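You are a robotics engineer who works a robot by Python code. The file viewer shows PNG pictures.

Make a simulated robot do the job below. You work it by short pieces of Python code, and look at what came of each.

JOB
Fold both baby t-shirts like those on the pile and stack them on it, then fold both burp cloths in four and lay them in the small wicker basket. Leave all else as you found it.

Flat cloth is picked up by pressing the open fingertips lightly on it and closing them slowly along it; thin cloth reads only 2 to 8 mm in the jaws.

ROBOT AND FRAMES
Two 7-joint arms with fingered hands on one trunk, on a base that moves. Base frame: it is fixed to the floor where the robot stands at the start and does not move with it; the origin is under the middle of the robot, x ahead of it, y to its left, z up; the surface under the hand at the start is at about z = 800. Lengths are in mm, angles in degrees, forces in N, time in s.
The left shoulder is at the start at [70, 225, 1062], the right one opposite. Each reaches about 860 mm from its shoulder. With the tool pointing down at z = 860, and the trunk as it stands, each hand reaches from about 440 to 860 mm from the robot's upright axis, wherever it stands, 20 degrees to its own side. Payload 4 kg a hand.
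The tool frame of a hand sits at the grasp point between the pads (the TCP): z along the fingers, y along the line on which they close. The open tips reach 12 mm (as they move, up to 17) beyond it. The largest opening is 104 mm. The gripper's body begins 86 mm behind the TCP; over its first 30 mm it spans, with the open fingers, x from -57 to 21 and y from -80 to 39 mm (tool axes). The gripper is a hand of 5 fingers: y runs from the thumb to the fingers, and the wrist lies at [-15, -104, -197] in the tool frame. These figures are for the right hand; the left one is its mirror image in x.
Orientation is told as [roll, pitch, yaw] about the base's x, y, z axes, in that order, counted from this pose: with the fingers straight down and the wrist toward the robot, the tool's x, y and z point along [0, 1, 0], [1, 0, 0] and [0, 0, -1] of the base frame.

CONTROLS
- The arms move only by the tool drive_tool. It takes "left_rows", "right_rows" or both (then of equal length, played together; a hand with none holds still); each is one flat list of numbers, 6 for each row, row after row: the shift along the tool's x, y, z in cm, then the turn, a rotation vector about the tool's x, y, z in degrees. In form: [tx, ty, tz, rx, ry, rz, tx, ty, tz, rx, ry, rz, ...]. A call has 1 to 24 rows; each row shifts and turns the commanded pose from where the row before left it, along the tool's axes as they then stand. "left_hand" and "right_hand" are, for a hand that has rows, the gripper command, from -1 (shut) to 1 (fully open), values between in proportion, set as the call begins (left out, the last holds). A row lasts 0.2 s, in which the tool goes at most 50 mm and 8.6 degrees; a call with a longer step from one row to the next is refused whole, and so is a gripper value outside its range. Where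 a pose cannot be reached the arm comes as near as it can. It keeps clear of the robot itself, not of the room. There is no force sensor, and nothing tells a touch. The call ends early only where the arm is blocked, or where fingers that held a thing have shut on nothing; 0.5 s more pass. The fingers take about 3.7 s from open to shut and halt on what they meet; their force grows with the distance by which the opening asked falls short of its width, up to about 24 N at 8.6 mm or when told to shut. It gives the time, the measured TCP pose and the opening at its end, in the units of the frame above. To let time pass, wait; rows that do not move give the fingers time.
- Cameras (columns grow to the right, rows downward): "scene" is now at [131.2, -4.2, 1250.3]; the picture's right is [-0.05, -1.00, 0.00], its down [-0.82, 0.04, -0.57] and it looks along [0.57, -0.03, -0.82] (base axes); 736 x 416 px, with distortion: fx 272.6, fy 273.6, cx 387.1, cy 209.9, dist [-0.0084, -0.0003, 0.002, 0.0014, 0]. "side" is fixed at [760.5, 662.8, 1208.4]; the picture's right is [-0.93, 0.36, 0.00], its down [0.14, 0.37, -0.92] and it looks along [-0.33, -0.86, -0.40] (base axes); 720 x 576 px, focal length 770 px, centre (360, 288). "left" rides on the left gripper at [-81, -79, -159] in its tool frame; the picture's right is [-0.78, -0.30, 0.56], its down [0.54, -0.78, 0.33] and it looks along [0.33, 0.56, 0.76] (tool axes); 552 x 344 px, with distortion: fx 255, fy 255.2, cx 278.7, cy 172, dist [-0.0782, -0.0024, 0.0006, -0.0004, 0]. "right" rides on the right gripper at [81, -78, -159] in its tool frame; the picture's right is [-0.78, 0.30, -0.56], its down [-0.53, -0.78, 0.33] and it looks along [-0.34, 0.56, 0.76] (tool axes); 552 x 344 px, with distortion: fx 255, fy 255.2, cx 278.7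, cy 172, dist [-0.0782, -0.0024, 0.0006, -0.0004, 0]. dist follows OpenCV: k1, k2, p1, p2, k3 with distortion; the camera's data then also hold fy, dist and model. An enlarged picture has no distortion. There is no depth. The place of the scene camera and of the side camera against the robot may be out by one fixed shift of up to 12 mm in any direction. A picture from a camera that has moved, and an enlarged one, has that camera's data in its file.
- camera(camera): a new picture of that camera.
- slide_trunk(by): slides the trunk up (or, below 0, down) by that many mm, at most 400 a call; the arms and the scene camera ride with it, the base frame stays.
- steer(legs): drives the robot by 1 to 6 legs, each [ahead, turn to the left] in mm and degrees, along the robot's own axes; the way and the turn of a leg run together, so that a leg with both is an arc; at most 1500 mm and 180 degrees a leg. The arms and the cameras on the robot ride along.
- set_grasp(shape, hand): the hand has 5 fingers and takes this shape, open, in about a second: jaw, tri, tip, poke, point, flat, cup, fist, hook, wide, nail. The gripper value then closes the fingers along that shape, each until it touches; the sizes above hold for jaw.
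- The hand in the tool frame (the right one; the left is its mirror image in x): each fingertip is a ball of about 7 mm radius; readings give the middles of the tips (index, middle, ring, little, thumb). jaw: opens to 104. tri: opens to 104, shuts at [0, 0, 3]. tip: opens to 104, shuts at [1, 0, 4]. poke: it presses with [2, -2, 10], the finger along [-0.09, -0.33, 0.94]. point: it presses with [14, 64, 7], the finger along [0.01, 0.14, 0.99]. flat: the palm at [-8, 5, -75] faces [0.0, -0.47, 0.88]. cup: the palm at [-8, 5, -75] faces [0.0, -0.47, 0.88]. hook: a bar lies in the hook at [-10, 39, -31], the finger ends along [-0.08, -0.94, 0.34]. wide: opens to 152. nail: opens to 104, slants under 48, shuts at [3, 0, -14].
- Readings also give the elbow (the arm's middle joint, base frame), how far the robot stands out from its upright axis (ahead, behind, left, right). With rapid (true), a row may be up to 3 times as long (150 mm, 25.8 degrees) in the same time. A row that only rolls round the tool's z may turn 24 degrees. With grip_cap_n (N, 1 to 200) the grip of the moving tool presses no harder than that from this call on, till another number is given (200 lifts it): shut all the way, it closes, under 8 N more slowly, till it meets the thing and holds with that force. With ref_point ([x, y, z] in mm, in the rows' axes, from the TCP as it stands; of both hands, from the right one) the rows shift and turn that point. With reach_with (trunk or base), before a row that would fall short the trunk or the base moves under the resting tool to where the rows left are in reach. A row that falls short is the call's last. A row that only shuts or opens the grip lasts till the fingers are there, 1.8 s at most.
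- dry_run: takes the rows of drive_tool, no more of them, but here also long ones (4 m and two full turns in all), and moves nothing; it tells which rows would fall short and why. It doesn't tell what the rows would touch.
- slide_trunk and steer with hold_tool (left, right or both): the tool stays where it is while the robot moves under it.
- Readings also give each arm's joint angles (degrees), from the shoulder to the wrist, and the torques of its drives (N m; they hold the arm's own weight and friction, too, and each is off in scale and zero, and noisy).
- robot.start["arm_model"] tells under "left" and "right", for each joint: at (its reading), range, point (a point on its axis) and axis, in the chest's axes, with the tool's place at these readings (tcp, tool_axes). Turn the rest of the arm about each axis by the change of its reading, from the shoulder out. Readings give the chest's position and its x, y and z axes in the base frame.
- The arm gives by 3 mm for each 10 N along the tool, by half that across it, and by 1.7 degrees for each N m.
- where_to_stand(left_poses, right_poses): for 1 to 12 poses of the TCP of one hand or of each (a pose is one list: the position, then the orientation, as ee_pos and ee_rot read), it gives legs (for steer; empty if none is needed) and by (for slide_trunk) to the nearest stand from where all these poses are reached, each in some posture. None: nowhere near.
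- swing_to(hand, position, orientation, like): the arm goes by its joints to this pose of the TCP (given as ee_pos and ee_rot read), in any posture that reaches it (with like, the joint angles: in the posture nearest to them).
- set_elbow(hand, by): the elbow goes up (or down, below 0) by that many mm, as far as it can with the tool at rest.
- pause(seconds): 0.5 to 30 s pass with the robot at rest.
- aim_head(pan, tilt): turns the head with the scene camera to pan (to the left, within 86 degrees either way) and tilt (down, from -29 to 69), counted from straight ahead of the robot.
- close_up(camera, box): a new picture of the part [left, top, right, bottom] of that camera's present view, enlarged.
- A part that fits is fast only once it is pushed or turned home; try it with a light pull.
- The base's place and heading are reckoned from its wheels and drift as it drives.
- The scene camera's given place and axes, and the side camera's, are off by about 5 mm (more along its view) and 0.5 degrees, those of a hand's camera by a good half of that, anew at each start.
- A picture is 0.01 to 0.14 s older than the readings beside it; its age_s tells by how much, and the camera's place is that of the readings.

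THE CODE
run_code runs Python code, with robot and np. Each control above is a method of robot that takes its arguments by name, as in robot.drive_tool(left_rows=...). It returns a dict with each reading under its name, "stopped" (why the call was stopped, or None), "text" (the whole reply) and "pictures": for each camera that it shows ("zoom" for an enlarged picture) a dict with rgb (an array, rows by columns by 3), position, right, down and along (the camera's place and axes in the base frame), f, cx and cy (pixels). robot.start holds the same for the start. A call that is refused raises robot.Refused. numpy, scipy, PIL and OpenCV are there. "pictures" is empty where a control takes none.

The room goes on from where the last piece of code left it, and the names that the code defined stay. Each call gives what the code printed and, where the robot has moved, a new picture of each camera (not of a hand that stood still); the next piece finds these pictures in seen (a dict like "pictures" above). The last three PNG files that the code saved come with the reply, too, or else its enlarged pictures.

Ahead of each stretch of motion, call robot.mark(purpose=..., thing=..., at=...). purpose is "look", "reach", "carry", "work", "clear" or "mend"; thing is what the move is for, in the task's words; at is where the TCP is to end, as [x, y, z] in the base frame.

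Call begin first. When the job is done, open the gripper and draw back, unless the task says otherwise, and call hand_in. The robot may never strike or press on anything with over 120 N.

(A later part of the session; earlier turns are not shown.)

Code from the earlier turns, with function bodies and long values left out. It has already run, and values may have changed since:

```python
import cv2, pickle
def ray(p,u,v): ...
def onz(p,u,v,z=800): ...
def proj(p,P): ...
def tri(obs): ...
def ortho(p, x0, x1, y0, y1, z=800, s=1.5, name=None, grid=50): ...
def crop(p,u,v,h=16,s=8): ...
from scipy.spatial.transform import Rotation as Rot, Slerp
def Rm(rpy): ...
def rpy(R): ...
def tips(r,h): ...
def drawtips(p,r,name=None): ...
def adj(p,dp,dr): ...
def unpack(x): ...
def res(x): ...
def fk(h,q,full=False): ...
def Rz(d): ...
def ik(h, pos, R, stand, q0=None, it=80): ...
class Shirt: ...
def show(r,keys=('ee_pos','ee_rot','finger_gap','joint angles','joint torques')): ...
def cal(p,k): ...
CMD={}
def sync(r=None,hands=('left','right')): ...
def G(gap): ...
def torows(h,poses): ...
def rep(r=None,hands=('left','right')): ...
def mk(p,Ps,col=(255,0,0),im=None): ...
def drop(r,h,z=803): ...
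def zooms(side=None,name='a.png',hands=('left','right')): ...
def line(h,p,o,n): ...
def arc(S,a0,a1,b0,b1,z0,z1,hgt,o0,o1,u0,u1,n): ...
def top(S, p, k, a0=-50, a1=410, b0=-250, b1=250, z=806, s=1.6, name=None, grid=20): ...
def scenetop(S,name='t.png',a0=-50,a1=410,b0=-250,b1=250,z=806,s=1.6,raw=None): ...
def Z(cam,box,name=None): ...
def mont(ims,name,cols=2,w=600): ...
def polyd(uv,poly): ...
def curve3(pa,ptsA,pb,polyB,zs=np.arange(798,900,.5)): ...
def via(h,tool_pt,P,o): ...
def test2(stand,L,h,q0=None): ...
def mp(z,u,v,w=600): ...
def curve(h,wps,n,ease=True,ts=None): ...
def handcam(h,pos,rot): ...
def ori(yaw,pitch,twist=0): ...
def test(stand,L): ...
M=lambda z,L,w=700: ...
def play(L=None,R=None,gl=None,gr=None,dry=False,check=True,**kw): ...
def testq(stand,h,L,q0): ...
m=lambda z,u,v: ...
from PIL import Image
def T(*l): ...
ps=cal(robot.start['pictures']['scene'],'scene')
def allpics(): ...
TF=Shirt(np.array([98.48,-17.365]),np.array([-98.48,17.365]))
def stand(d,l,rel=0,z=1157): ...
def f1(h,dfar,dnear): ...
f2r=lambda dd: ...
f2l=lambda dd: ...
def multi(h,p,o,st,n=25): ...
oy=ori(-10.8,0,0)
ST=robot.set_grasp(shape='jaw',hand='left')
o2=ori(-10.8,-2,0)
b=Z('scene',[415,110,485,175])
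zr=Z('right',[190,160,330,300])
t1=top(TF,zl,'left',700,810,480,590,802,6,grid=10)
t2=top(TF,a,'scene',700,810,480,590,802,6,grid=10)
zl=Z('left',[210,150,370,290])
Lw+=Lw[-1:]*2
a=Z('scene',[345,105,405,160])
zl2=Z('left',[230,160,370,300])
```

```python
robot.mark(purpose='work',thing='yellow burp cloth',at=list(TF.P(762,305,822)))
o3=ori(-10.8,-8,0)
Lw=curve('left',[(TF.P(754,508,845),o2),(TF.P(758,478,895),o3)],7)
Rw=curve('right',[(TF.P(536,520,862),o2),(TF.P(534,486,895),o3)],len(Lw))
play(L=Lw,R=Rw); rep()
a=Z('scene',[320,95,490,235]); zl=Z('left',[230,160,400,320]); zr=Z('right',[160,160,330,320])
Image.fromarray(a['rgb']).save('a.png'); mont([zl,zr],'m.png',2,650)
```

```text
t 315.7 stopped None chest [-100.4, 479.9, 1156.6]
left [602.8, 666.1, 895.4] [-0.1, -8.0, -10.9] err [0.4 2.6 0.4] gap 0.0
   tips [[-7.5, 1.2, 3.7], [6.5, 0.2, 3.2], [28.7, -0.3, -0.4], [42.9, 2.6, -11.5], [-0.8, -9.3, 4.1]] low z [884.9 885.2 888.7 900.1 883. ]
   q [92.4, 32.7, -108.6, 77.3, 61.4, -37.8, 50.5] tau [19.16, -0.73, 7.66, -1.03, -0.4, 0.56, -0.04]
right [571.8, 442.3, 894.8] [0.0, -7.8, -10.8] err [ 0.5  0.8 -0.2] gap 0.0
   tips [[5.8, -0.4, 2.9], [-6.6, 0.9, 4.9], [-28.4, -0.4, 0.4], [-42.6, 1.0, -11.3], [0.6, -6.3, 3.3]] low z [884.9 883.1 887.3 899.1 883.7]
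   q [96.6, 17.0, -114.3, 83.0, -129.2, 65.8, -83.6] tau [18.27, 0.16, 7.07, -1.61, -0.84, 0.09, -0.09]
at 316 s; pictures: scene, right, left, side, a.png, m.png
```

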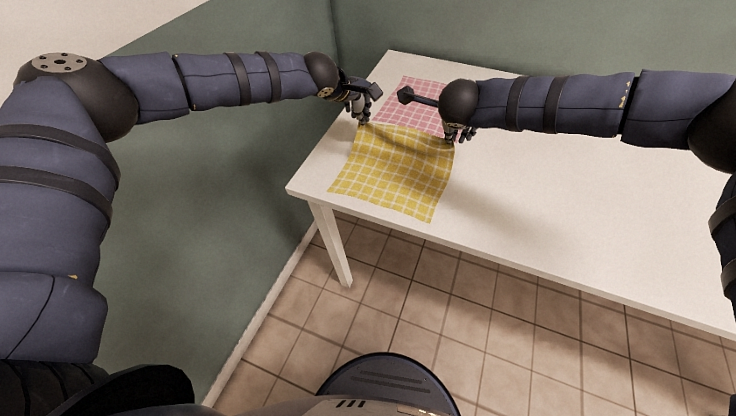

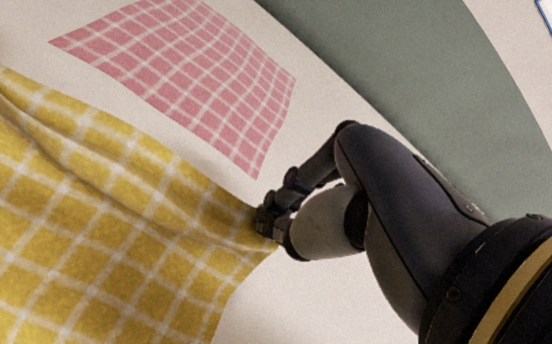

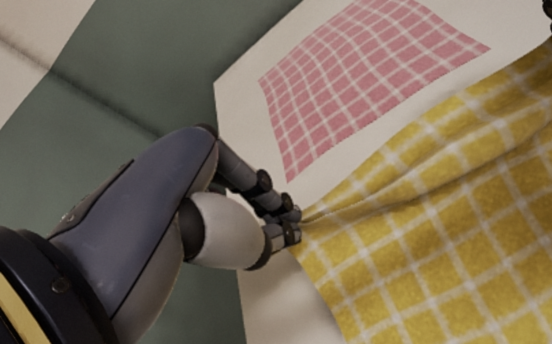

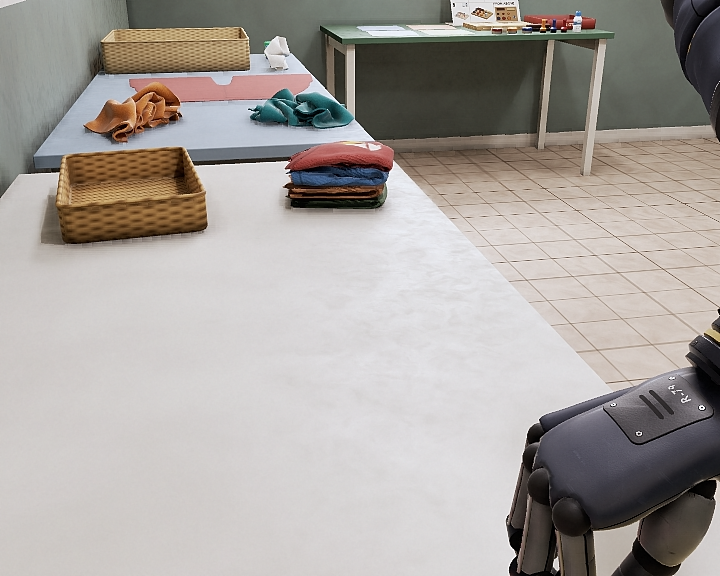

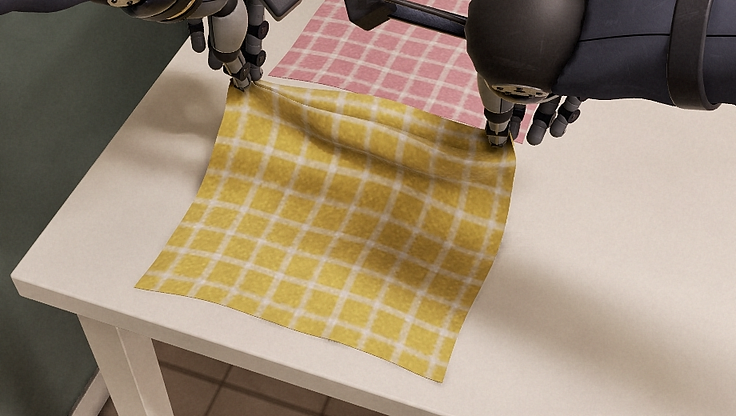

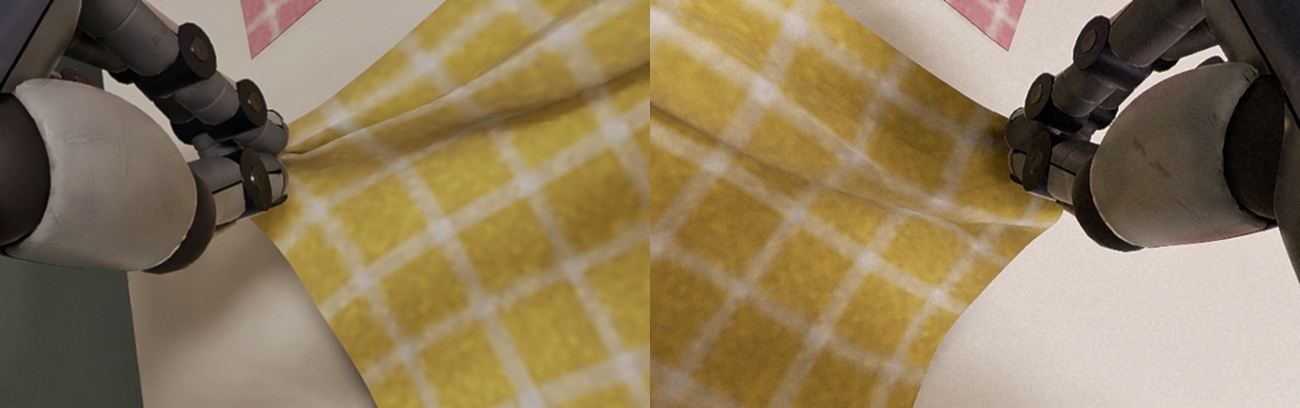

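```python
ac=cal(a,'scene')
print([np.round(TF.ab(onz(ac,u,v,802)),0) for u,v in((135,288),(443,382),(220,302),(330,340))])
Lw=curve('left',[(TF.P(758,425,908),ori(-10.8,-13,0)),(TF.P(759,365,885),ori(-10.8,-19,0)),(TF.P(760,332,845),ori(-10.8,-23,0))],11)
Rw=curve('right',[(TF.P(536,425,922),ori(-10.8,-13,0)),(TF.P(537,358,892),ori(-10.8,-19,0)),(TF.P(538,320,845),ori(-10.8,-23,0))],len(Lw))
play(L=Lw,R=Rw); rep(); print(TF.ab(np.array(ST['left_elbow'])),ST['stands out'])
a=Z('scene',[310,130,470,250]); 
pl=robot.camera(camera='left')['pictures']['left']; pr=robot.camera(camera='right')['pictures']['right']
Image.fromarray(a['rgb']).save('a.png')
t1=top(TF,a,'scene',480,820,230,480,804,2.2); t2=top(TF,pl,'left',480,820,230,480,804,2.2); t3=top(TF,pr,'right',480,820,230,480,804,2.2)
mont([t2,t3,t1],'t.png',2,748)
```

```text
[array([786., 290.]), array([517., 294.]), array([713., 302.]), array([613., 299.])]
t 318.5 stopped None chest [-100.5, 479.7, 1157.5]
left [459.1, 693.0, 845.6] [0.0, -22.9, -10.6] err [0.2 2.2 0.6] gap 0.0
   tips [[-7.5, 1.2, 3.7], [6.5, 0.2, 3.2], [28.7, -0.3, -0.4], [42.9, 2.6, -11.5], [-0.8, -9.3, 4.1]] low z [835.7 835.7 838.9 850.2 831.2]
   q [74.0, 56.7, -103.5, 115.4, 2.6, -46.0, 89.3] tau [12.81, 1.57, 6.94, 1.37, -0.86, 0.09, 0.01]
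right [408.4, 474.7, 844.9] [0.2, -23.0, -10.8] err [-0.2  0.4 -0.1] gap 0.0
   tips [[5.8, -0.4, 2.9], [-6.6, 0.9, 4.9], [-28.4, -0.4, 0.4], [-42.6, 1.0, -11.3], [0.6, -6.3, 3.3]] low z [835.1 833.7 837.3 848.6 832.4]
   q [90.6, 9.1, -123.9, 113.2, -152.4, 97.4, -47.4] tau [15.27, -0.23, 5.91, 0.56, -0.94, 0.78, 0.01]
[990.17629688 -39.54618943] [600.0, 270.0, 560.0, 330.0]
at 318 s; pictures: scene, right, left, side, a.png, t.png
```

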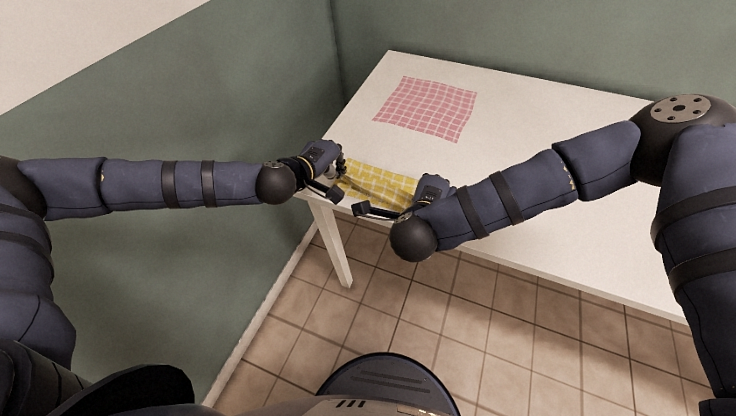

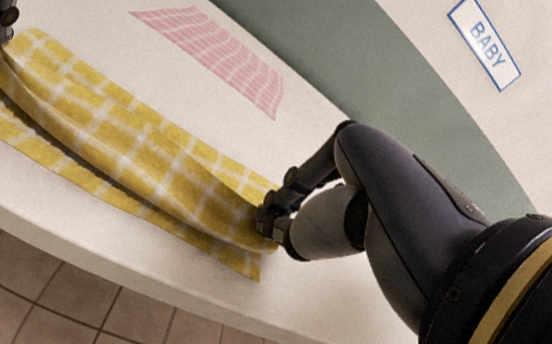

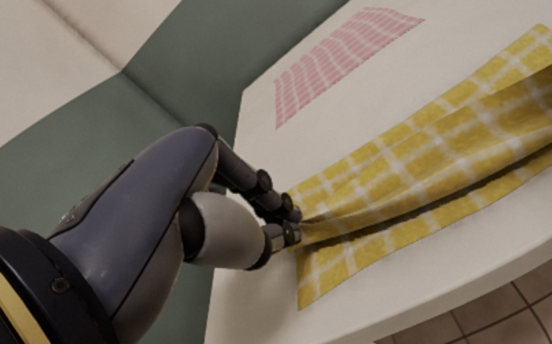

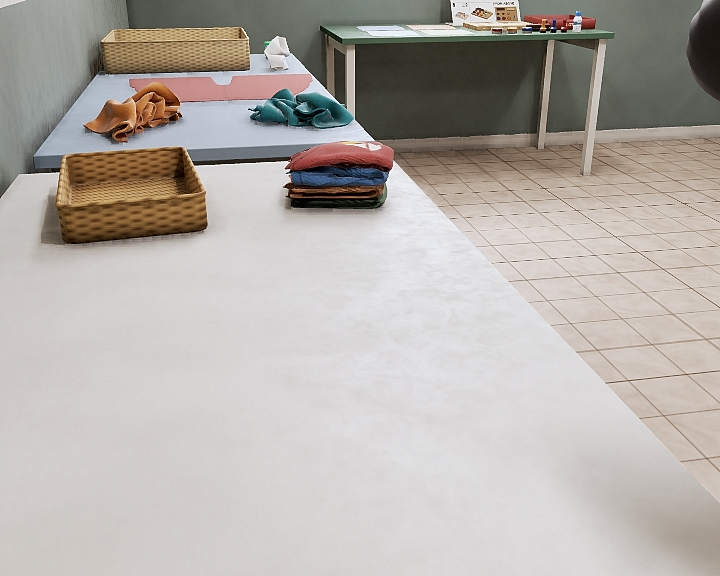

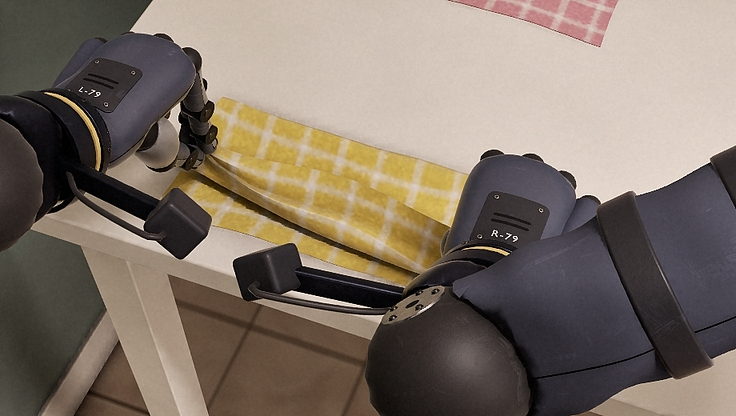

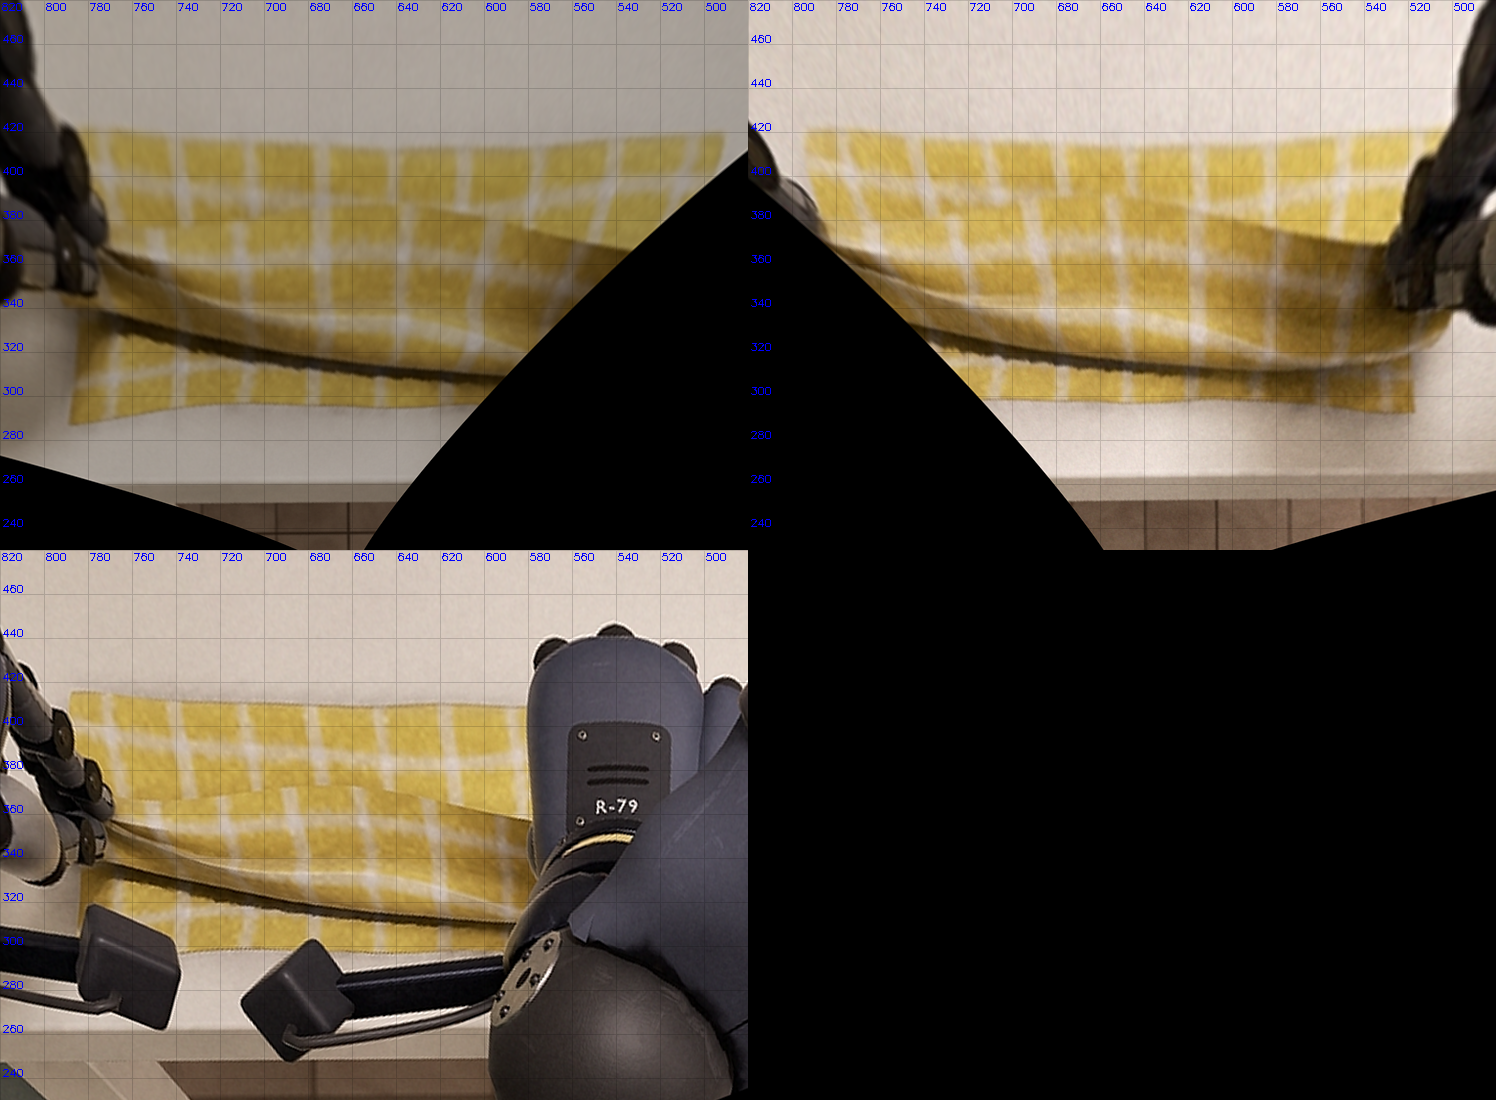

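```python
def body():
    x,y=ST['chest position'][:2]; hd=ST['robot x, y, heading'][2]
    u=np.array([np.cos(np.radians(hd)),np.sin(np.radians(hd))])*100
    return Shirt(np.array([x,y])+u,np.array([x,y])-u)
B=body(); print(B.H,B.yaw,B.ab(CMD['left'][0]),B.ab(CMD['right'][0]))
hd=B.yaw
Lw=curve('left',[(TF.P(760,375,905),ori(-10.8,-18,0)),(TF.P(725,430,1000),ori(-7,-14,0)),(B.P(110,640,1072),ori(hd,-14,0))],16)
Rw=curve('right',[(TF.P(539,370,915),ori(-10.8,-18,0)),(TF.P(506,450,1018),ori(-7,-14,0)),(B.P(-110,640,1094),ori(hd,-14,0))],len(Lw))
print(len(Lw),len(Rw),[round(np.linalg.norm(l[0]-r[0])) for l,r in zip(Lw,Rw)])
print(play(L=Lw,R=Rw,dry=True))
# later lay path, body frame
st=(B.H[0],B.H[1],hd,1157)
for h,s in(('left',1),('right',-1)):
    testq(st,h,[(B.P(s*110,b,z),ori(hd,p,0)) for b,z,p in((640,1090,-14),(600,1020,-14),(510,930,-10),(570,890,-5),(620,820,0))],ST[h+'_joint angles'])
```

```text
[-100.5  479.7] 2.700000000000014 [184.51410014 568.7541514 ] [-29.41622409 508.24120756]
16 16 [222, 222, 222, 222, 221, 221, 220, 219, 218, 218, 219, 219, 219, 220, 221, 221]
every row is in reach
left fingertips at the last pose, as now bent (base frame): [[537.0, 614.0, 1069.0], [534.0, 629.0, 1068.0], [532.0, 650.0, 1072.0], [531.0, 665.0, 1084.0], [526.0, 621.0, 1066.0]]
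right fingertips at the last pose, as now bent (base frame): [[545.0, 407.0, 1091.0], [547.0, 394.0, 1090.0], [545.0, 373.0, 1094.0], [544.0, 358.0, 1106.0], [538.0, 402.0, 1090.0]]
(np.float64(-100.5), np.float64(479.7), np.float64(2.700000000000014), 1157) 41(j6) | 33(j4) | 17(j4) | 34(j4) | 49(j6) [ 72.  32. -89.  91.  39. -66.  70.]
(np.float64(-100.5), np.float64(479.7), np.float64(2.700000000000014), 1157) 43(j3) | 33(j4) | 17(j4) | 26(j5) | 29(j5) [  84.   30. -106.   91. -135.   58. -100.]
at 318 s; pictures: scene, side
```

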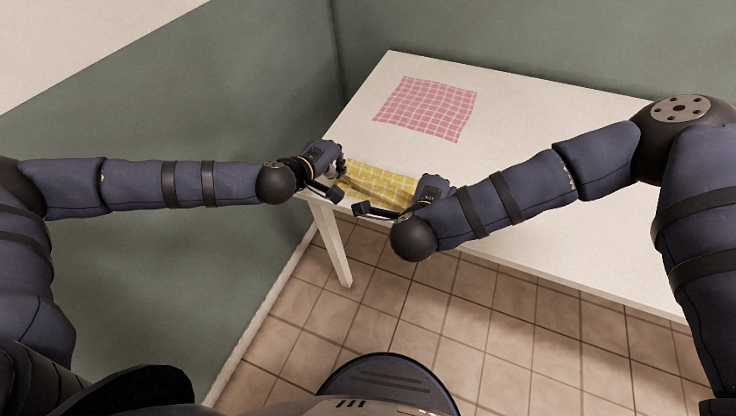

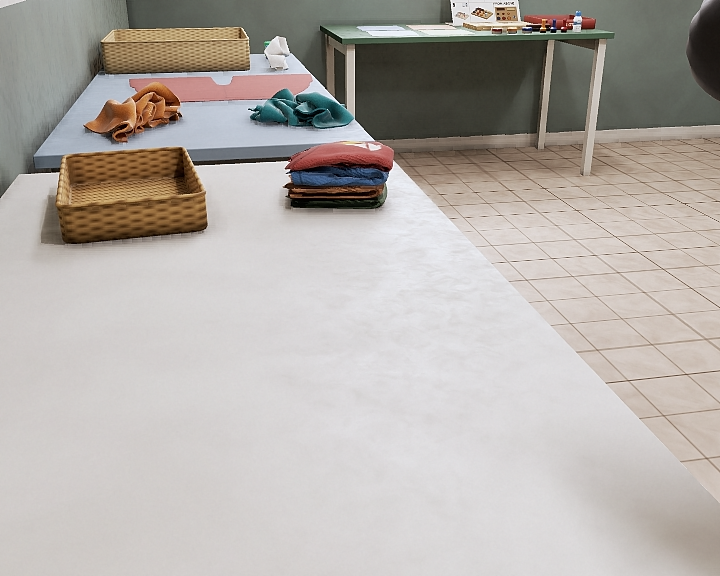

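```python
robot.mark(purpose='mend',thing='yellow burp cloth',at=list(B.P(110,640,1072)))
play(L=Lw,R=Rw); rep()
a=Z('scene',[270,30,520,250],'a.png')
```

```text
t 322.2 stopped None chest [-100.4, 479.9, 1156.5]
left [533.9, 622.9, 1071.7] [-0.1, -14.1, 2.7] err [ 0.3  3.2 -0.3] gap 0.0
   tips [[-6.7, 2.5, 3.5], [6.5, 0.2, 3.2], [28.7, -0.3, -0.4], [42.9, 2.6, -11.5], [-0.8, -9.3, 4.1]] low z [1061.9 1061.6 1065.  1076.4 1058.5]
   q [108.8, 34.9, -100.4, 100.6, 56.5, -68.4, 74.7] tau [17.48, -2.01, 7.52, -1.72, -0.88, 0.29, -0.06]
right [544.5, 400.9, 1094.3] [0.0, -13.9, 2.7] err [0.5 0.9 0.3] gap 0.0
   tips [[5.8, -0.4, 2.9], [-6.5, 1.6, 5.0], [-28.4, -0.4, 0.4], [-42.6, 1.0, -11.3], [-0.5, -7.1, 3.1]] low z [1084.4 1082.8 1086.8 1098.5 1082.6]
   q [116.3, 33.2, -106.5, 99.2, -117.5, 65.5, -104.8] tau [16.25, -0.79, 7.4, -1.94, -1.03, -0.22, -0.03]
at 323 s; pictures: scene, right, left, side, a.png
```

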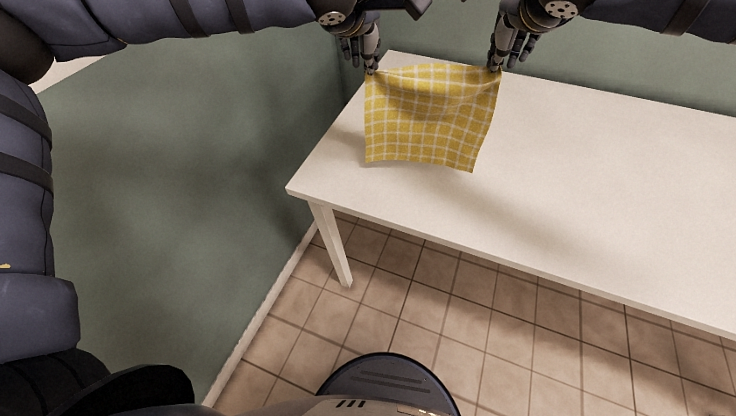

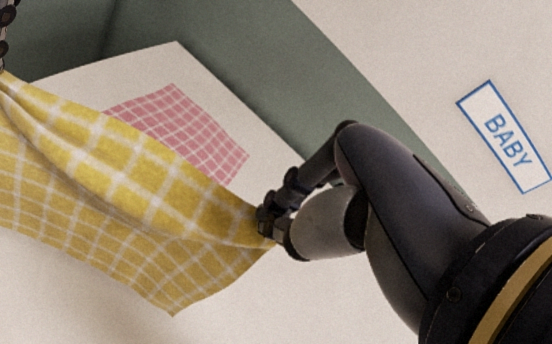

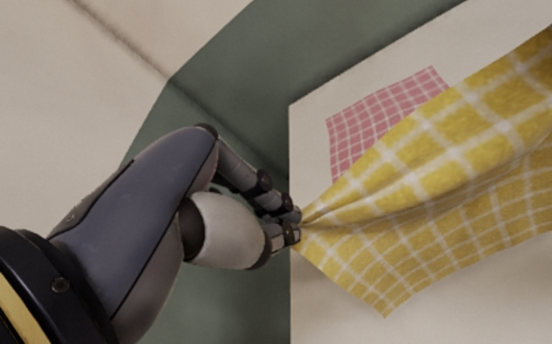

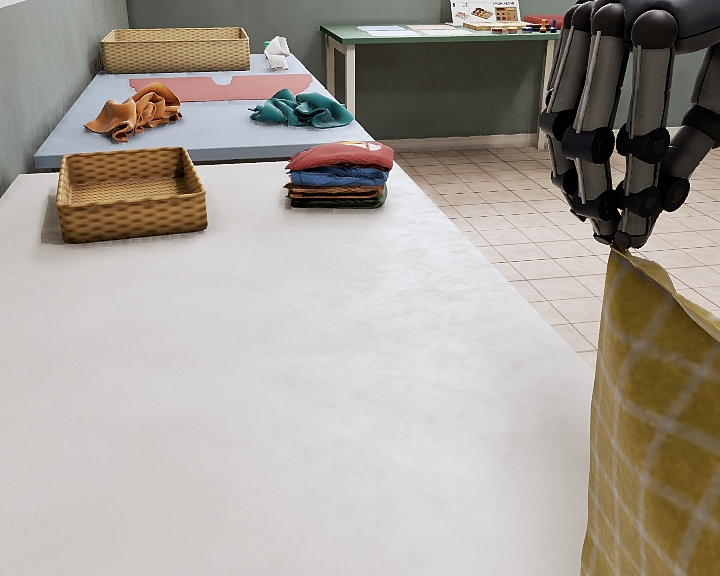

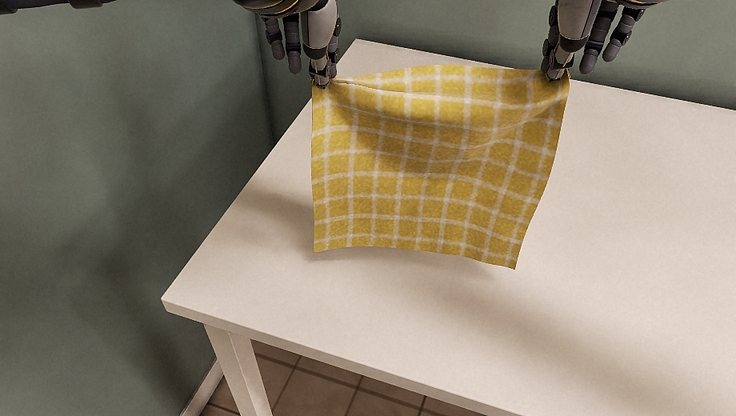

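```python
ac=cal(a,'scene'); pl=cal(seen['left'],'left'); pr=cal(seen['right'],'right')
def T3(*l,F=None):
    P,e=tri(list(l)); F=F or B
    print('ab',np.round(F.ab(P),0),'z',round(P[2]),e); return P
T3((ac,313,252),(pl,385,318)); T3((ac,515,269),(pr,172,316))
print(B.ab(np.array(ST['left_ee_pos'])),B.ab(np.array(ST['right_ee_pos'])))
print(TF.ab(np.array(ST['chest position'])),ST['robot x, y, heading'],ST['stands out'])
```

```text
ab [132. 609.] z 842 [0.4, 0.4]
ab [-133.  610.] z 849 [0.4, 0.4]
[113.15669776 640.44138042] [-109.09618285  640.57198103]
[ 455.17439132 -182.20988855] [-98.3, 477.6, 2.7] [680.0, 270.0, 470.0, 460.0]
at 323 s; pictures: none, as the robot has not moved
```

```python
for nm,(u,v) in dict(a=(1175,768),b=(1312,786)).items(): print(nm,TF.ab(onz(ps,u/2,v/2,0)))
robot.mark(purpose='carry',thing='yellow burp cloth',at=list(TF.P(-150,606,1072)))
ST=robot.steer(legs=[[0,-53],[346,-4]]); sync(); rep()
B=body(); hd=B.yaw
print(TF.ab(np.array(ST['chest position'])),ST['robot x, y, heading'],B.ab(CMD['left'][0]),B.ab(CMD['right'][0]))
```

```text
a [-747.07049518  297.70232452]
b [-1000.52067147   300.15112931]
t 328.0 stopped None chest [98.8, 204.2, 1156.5]
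left [549.9, -264.6, 1071.7] [-0.1, -14.1, -56.2] err [0. 0. 0.] gap 0.0
   tips [[-7.4, 3.6, 3.7], [11.6, 1.3, 4.0], [27.5, 4.1, 0.4], [43.3, 6.3, -11.7], [0.8, -4.8, 1.5]] low z [1062.  1061.1 1065.3 1077.5 1062.1]
   q [108.8, 34.8, -100.2, 100.4, 56.5, -68.5, 74.5] tau [17.16, -1.23, 7.81, -1.87, -0.89, 0.24, 0.0]
right [365.4, -387.9, 1093.9] [0.0, -13.9, -56.0] err [0. 0. 0.] gap 0.0
   tips [[5.8, -0.4, 2.9], [-7.5, 1.1, 4.8], [-28.4, -0.4, 0.4], [-42.6, 1.0, -11.3], [1.3, -6.6, 3.2]] low z [1084.  1082.5 1086.4 1098.1 1082.2]
   q [116.3, 33.3, -106.5, 99.4, -117.6, 65.6, -104.7] tau [16.25, -0.93, 7.59, -2.76, -0.9, -0.25, -0.03]
[218.25437736  61.83936259] [96.1, 203.4, -55.9] [110.7104563  641.09893532] [-111.19346347  639.76088008]
at 328 s; pictures: scene, right, left, side
```

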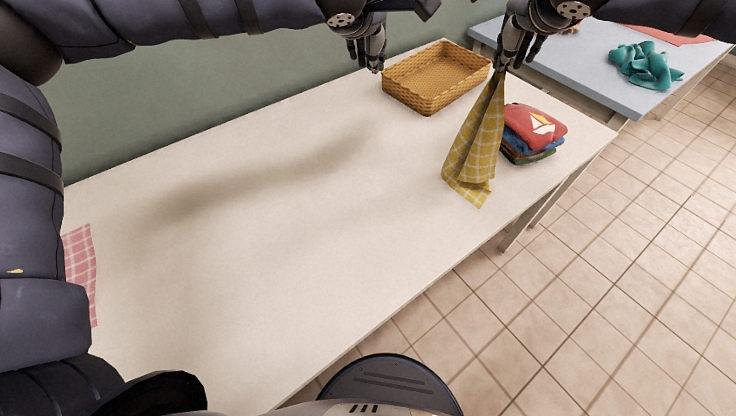

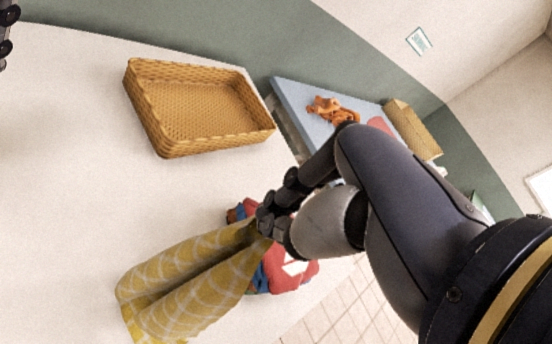

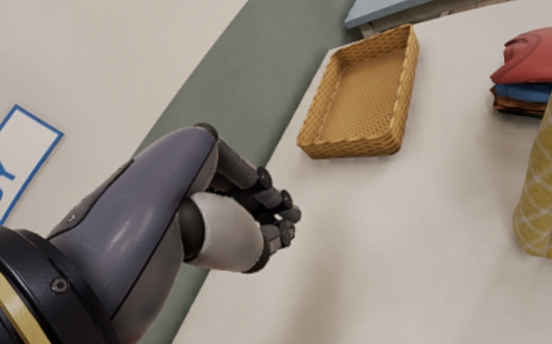

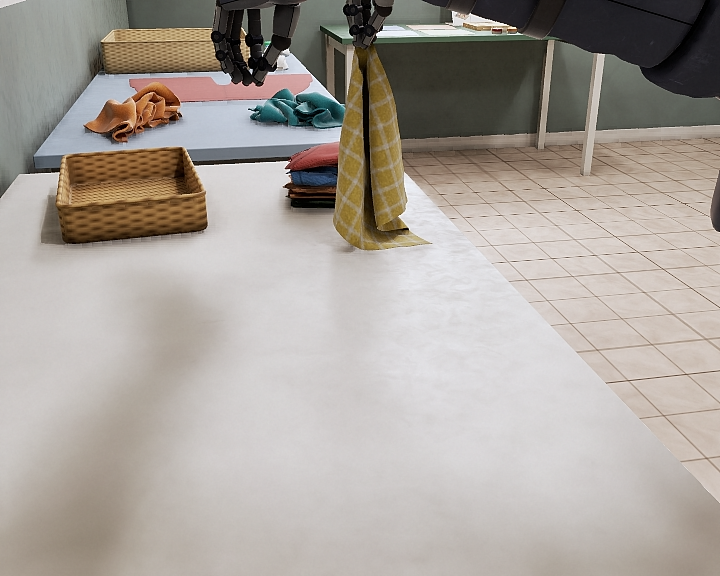

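```python
zs=Z('side',[270,20,470,270]); zc=Z('scene',[410,50,540,220]); zr=Z('right',[90,190,300,344]); zl=Z('left',[440,80,552,270])
Image.fromarray(zs['rgb']).save('a.png'); Image.fromarray(zc['rgb']).save('b.png'); mont([zr,zl],'m.png',2,650)
```

```text
at 333 s; pictures: a.png, b.png, m.png
```

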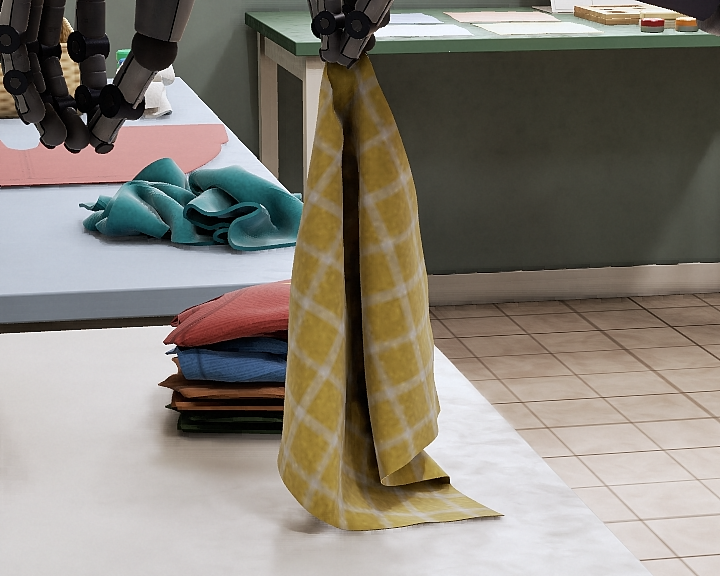

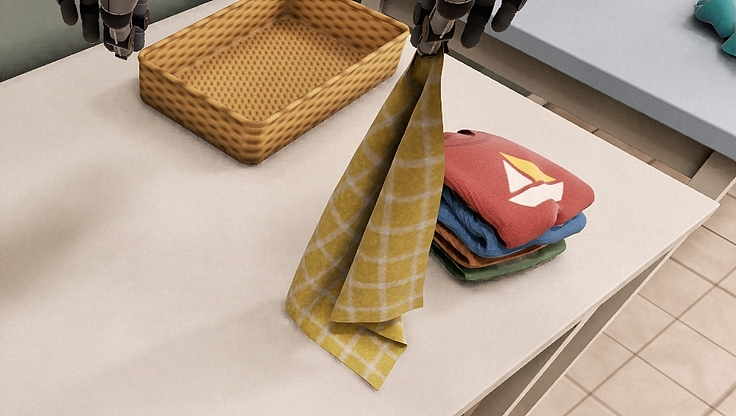

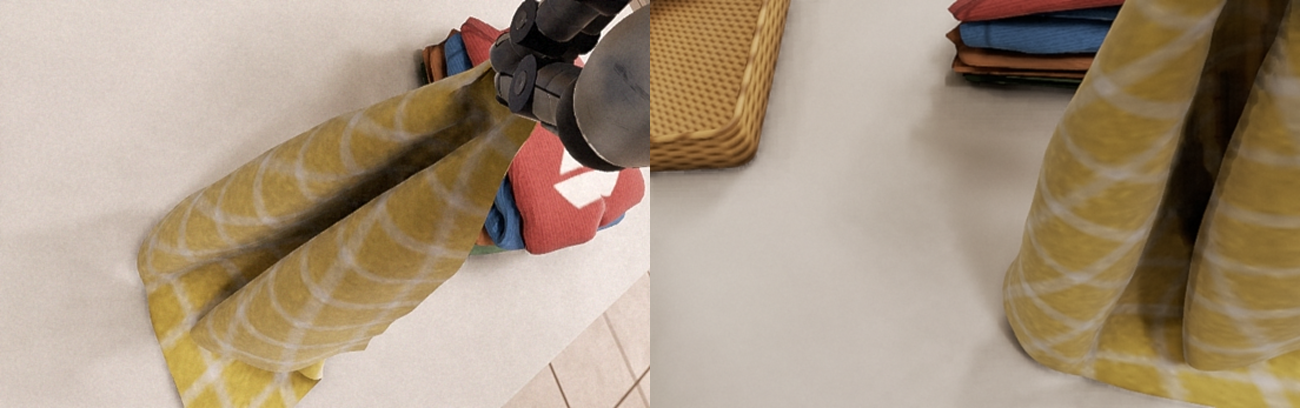

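```python
s_=cal(zs,'side'); c_=cal(zc,'scene'); r_=cal(zr,'right'); l_=cal(zl,'left')
k=zr['rgb'].shape[1]/650
T3((c_,423,307),(r_,370*k,350*k)); T3((c_,423,307),(s_,437,437)); T3((c_,331,322),(s_,383,485)); T3((c_,378,390),(s_,503,516)); T3((c_,287,305),(s_,300,505)); T3((c_,402,318),(s_,424,453))
print(B.ab(np.array(ST['right_ee_pos'])))
st=(B.H[0],B.H[1],hd,1157)
for a0 in (-110,-30,50):
  for p in (-14,-30):
    testq(st,'right',[(B.P(a0,640,1185),ori(hd+y,p,0)) for y in (0,-30,-60,-80,-100)],ST['right_joint angles'])
```

```text
ab [-186.  605.] z 852 [2.4, 2.4]
ab [-190.  617.] z 833 [4.1, 4.1]
ab [-100.  597.] z 825 [0.6, 0.6]
ab [-151.  536.] z 801 [0.5, 0.5]
ab [-56. 628.] z 815 [4.6, 4.6]
ab [-172.  612.] z 825 [0.1, 0.1]
[-111.19346347  639.76088008]
(np.float64(98.8), np.float64(204.2), np.float64(-55.900000000000006), 1157) 43(j6) | 26(j6) | 12(j6) | 1(j6) | !86 1(j6) [ 122.  -15. -139.   32.  -75.  114.  -64.]
(np.float64(98.8), np.float64(204.2), np.float64(-55.900000000000006), 1157) 34(j5) | 24(j6) | 10(j6) | !7 1(j6) | !250 1(j2) [  92.  -22. -145.    3.  -99.  114. -104.]
(np.float64(98.8), np.float64(204.2), np.float64(-55.900000000000006), 1157) 41(j6) | 25(j6) | 8(j6) | !42 1(j2) | !91 4(j6) [ 143.   -8. -134.   77.  -57.  111.  -33.]
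(np.float64(98.8), np.float64(204.2), np.float64(-55.900000000000006), 1157) 36(j5) | 23(j6) | 5(j6) | !96 1(j2) | !105 1(j2) [ 108.  -22. -138.    3.  -91.  114.  -80.]
(np.float64(98.8), np.float64(204.2), np.float64(-55.900000000000006), 1157) 30(j2) | 14(j2) | !120 1(j2) | !195 1(j6) | !175 1(j6) [ 129.  -11. -128.   57.  -70.  114.  -44.]
(np.float64(98.8), np.float64(204.2), np.float64(-55.900000000000006), 1157) 32(j2) | 13(j2) | !124 1(j2) | !241 1(j2) | !196 1(j6) [ 129.  -11. -128.   61.  -82.  114.  -45.]
at 333 s; pictures: none, as the robot has not moved
```

```python
def tilt(yaw,pitch=0,roll=0):
    # roll>0: fingertips swing toward the hand's left (top leans right)
    return list(Rot.from_euler('ZYX',[yaw,pitch,roll],degrees=True).as_euler('xyz',degrees=True))
print(np.round(Rm(tilt(0,0,45)),2))
for (a0,b0,dy) in ((-60,680,-45),(-30,680,-35),(0,660,-30),(-80,680,-55)):
    phi=97+dy; ph=np.radians(phi)
    ca,cb=a0-60*np.sin(ph),b0-60*np.cos(ph)
    print('R',a0,b0,dy,'corner',round(ca),round(cb))
    testq(st,'right',[(B.P(a0,b0,1175),ori(hd+dy,-14,0)),(B.P(-20,720,1130),ori(hd,-10,0)),(B.P(0,725,1085),ori(hd+35,-5,0)),(B.P(110,725,930),ori(hd+35,0,0)),(B.P(-20,725,825),ori(hd+35,0,0))],ST['right_joint angles'])
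    for ro in (30,45):
        testq(st,'left',[(B.P(ca-50*np.sin(ph),cb-50*np.cos(ph),960),tilt(hd+phi-90,0,ro)),(B.P(ca,cb,935),tilt(hd+phi-90,0,ro)),(B.P(30,540,1010),tilt(hd-65,0,15)),(B.P(0,490,1085),tilt(hd-85,0,0)),(B.P(110,490,930),tilt(hd-85,0,0)),(B.P(-20,490,825),tilt(hd-85,0,0))],ST['left_joint angles'])
```

```text
[[ 0.    1.    0.  ]
 [ 0.71  0.    0.71]
 [ 0.71  0.   -0.71]]
R -60 680 -45 corner -107 643
(np.float64(98.8), np.float64(204.2), np.float64(-55.900000000000006), 1157) 19(j6) | 33(j2) | !5 1(j7) | !27 1(j7) | !24 1(j7) [  80.    8.  -98.   44.  -91.   39. -171.]
(np.float64(98.8), np.float64(204.2), np.float64(-55.900000000000006), 1157) 13(j2) | 18(j2) | 37(j4) | 41(j6) | 40(j4) | 50(j2) [ 65.  27. -80.  93.  82. -55. -25.]
(np.float64(98.8), np.float64(204.2), np.float64(-55.900000000000006), 1157) 7(j2) | 13(j2) | 37(j4) | 40(j6) | 40(j4) | 50(j2) [ 64.  27. -78.  93.  82. -56. -25.]
R -30 680 -35 corner -83 652
(np.float64(98.8), np.float64(204.2), np.float64(-55.900000000000006), 1157) 22(j2) | 33(j2) | !5 1(j7) | !27 1(j7) | !24 1(j7) [  80.    8.  -98.   44.  -91.   39. -171.]
(np.float64(98.8), np.float64(204.2), np.float64(-55.900000000000006), 1157) 11(j2) | 18(j2) | 37(j4) | 41(j6) | 40(j4) | 50(j2) [ 65.  27. -80.  93.  83. -55. -25.]
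(np.float64(98.8), np.float64(204.2), np.float64(-55.900000000000006), 1157) 4(j2) | 12(j2) | 37(j4) | 40(j6) | 40(j4) | 50(j2) [ 64.  27. -78.  93.  82. -56. -25.]
R 0 660 -30 corner -55 637
(np.float64(98.8), np.float64(204.2), np.float64(-55.900000000000006), 1157) 22(j2) | 33(j2) | !5 1(j7) | !27 1(j7) | !24 1(j7) [  80.    8.  -98.   44.  -91.   39. -171.]
(np.float64(98.8), np.float64(204.2), np.float64(-55.900000000000006), 1157) 14(j2) | 21(j2) | 37(j4) | 42(j6) | 40(j4) | 50(j2) [ 66.  27. -81.  93.  83. -55. -25.]
(np.float64(98.8), np.float64(204.2), np.float64(-55.900000000000006), 1157) 7(j2) | 15(j2) | 37(j4) | 41(j6) | 40(j4) | 50(j2) [ 65.  27. -80.  93.  83. -55. -25.]
R -80 680 -55 corner -120 635
(np.float64(98.8), np.float64(204.2), np.float64(-55.900000000000006), 1157) 14(j6) | 33(j2) | !5 1(j7) | !27 1(j7) | !24 1(j7) [  80.    8.  -98.   44.  -91.   39. -171.]
(np.float64(98.8), np.float64(204.2), np.float64(-55.900000000000006), 1157) 17(j2) | 21(j2) | 37(j4) | 41(j6) | 40(j4) | 50(j2) [ 65.  27. -80.  93.  82. -55. -25.]
(np.float64(98.8), np.float64(204.2), np.float64(-55.900000000000006), 1157) 12(j2) | 17(j2) | 37(j4) | 40(j6) | 40(j4) | 50(j2) [ 64.  27. -79.  93.  82. -56. -25.]
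at 333 s; pictures: none, as the robot has not moved
```

```python
robot.mark(purpose='mend',thing='yellow burp cloth',at=list(B.P(-70,680,1178)))
play(R=curve('right',[(B.P(-70,680,1178),ori(hd-45,-14,0))],12)); rep(hands=['right'])
ST=robot.pause(seconds=0.8)
zs=Z('side',[250,0,450,250]); zc=Z('scene',[380,10,520,190]); 
pl=robot.camera(camera='left')['pictures']['left']
Image.fromarray(zs['rgb']).save('a.png'); Image.fromarray(zc['rgb']).save('b.png'); Image.fromarray(cv2.resize(pl['rgb'],None,fx=2,fy=2,interpolation=cv2.INTER_CUBIC)).save('c.png')
```

```text
t 335.5 stopped None chest [98.2, 204.9, 1156.5]
right [421.6, -396.7, 1178.2] [0.0, -13.9, -100.8] err [-0.5  1.4  0.2] gap 0.0
   tips [[5.8, -0.4, 2.9], [-7.5, 1.1, 4.8], [-28.4, -0.4, 0.4], [-42.6, 1.0, -11.3], [-0.2, -6.1, 3.8]] low z [1168.3 1166.8 1170.7 1182.4 1166. ]
   q [119.1, 0.5, -106.5, 55.9, -108.3, 98.0, -88.7] tau [18.27, 2.52, 4.62, -3.11, -1.14, -0.1, 0.03]
at 338 s; pictures: scene, right, side, a.png, b.png, c.png
```

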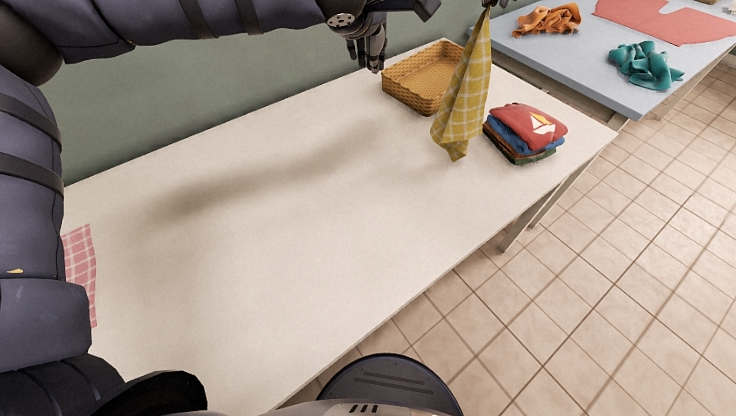

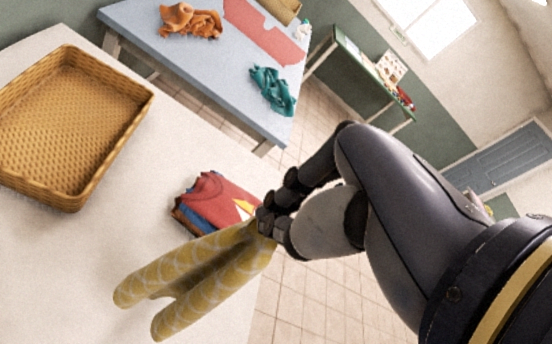

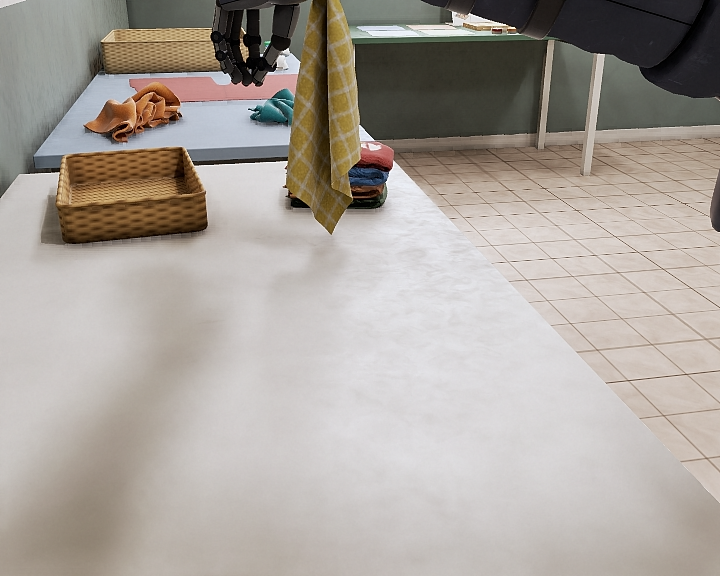

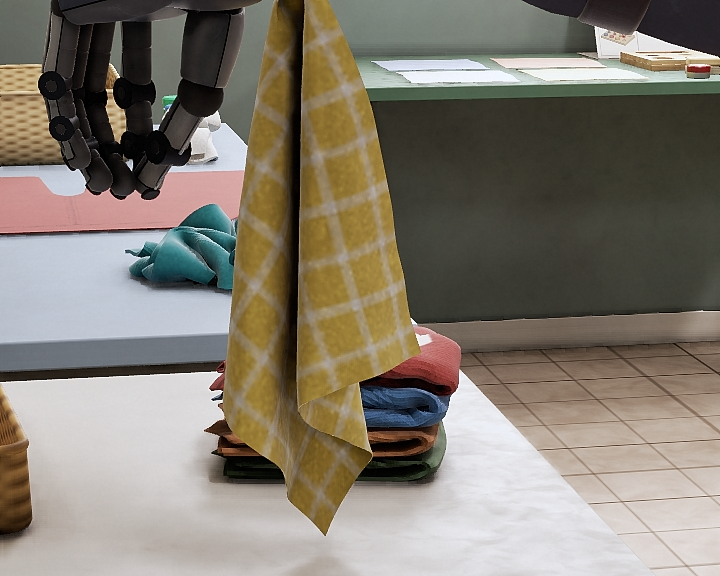

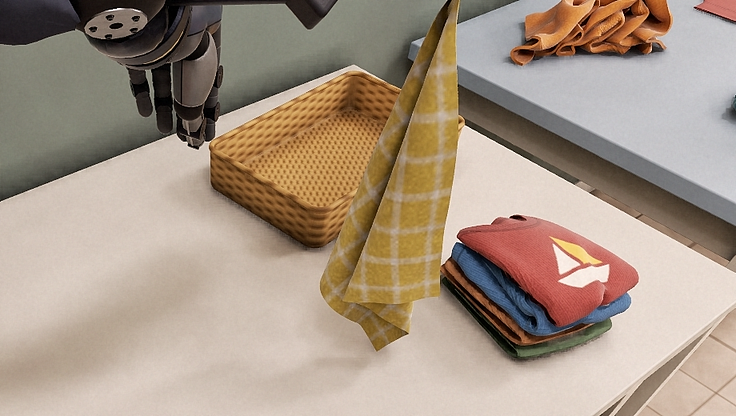

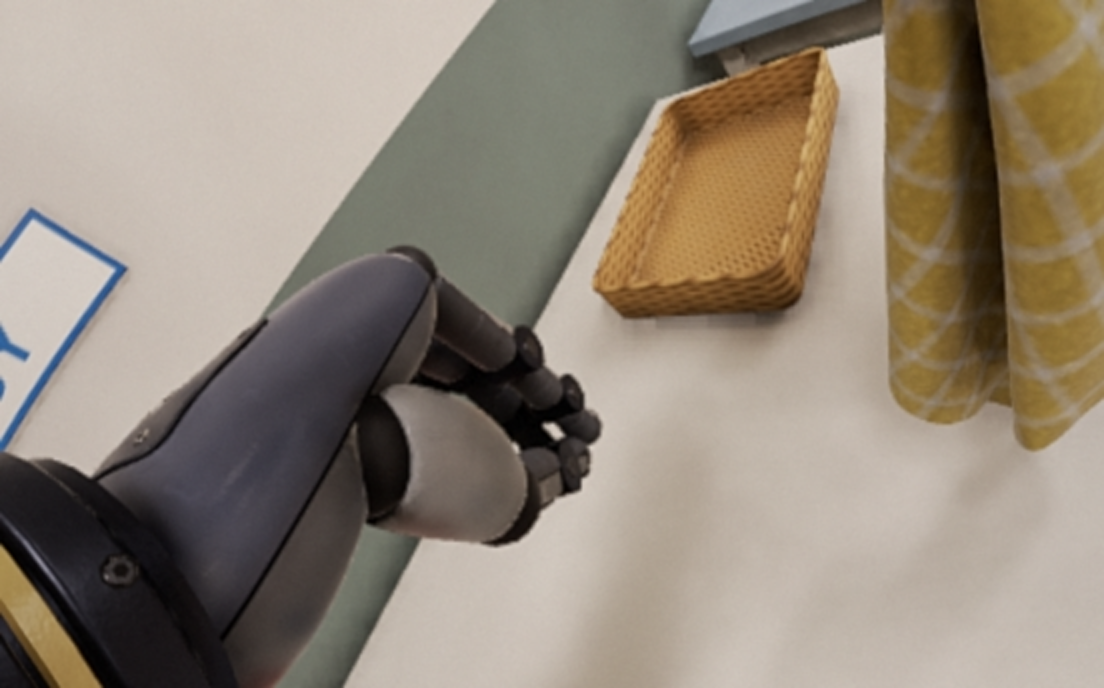

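```python
s_=cal(zs,'side'); c_=cal(zc,'scene')
C=T3((c_,439,295),(s_,421,353)); T3((c_,343,300),(s_,299,410)); T3((c_,377,351),(s_,325,535)); T3((c_,409,333),(s_,372,456))
z2=Z('side',[310,110,380,190]); c2=Z('scene',[440,90,500,155])
mont([z2,c2],'m.png',2,720)
```

```text
ab [-121.  623.] z 938 [4.6, 4.6]
ab [-33. 647.] z 910 [3.6, 3.6]
ab [-87. 673.] z 811 [1.1, 1.1]
ab [-111.  652.] z 864 [1.2, 1.2]
at 341 s; pictures: m.png
```

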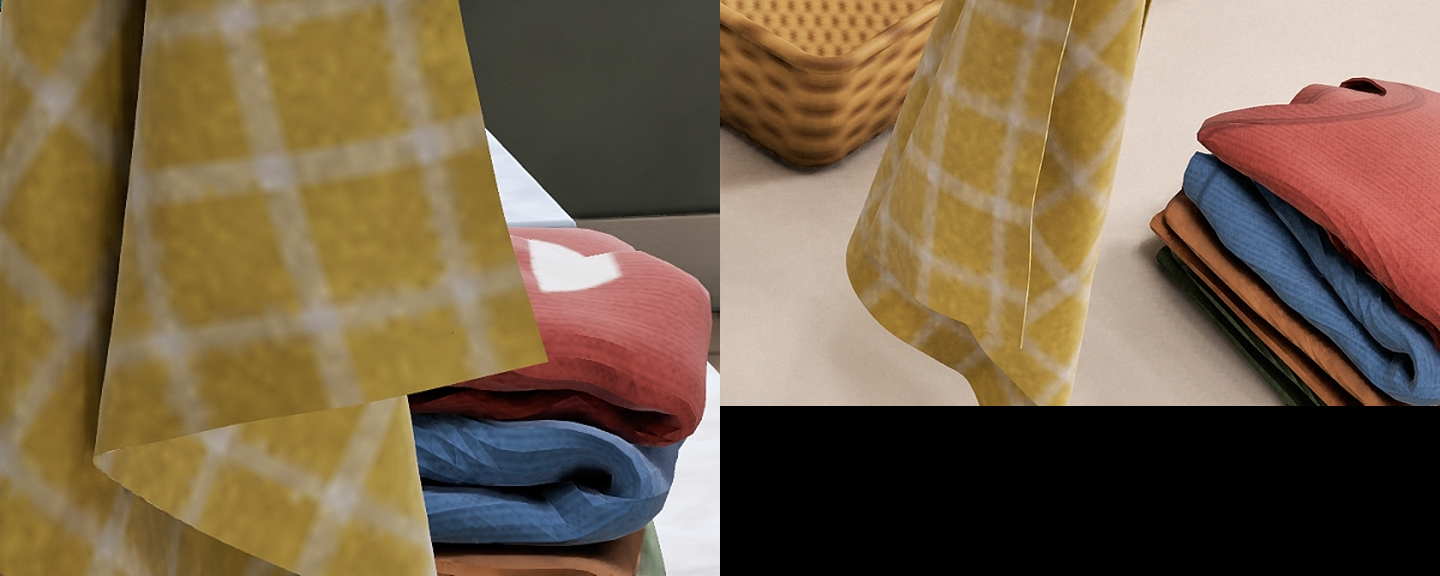

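```python
ST=robot.pause(seconds=6)
ims=[]
for i in range(6):
    ims.append(Z('scene',[420,80,510,170]))
mont(ims,'m.png',3,480)
```

```text
at 349 s; pictures: scene, side, m.png
```

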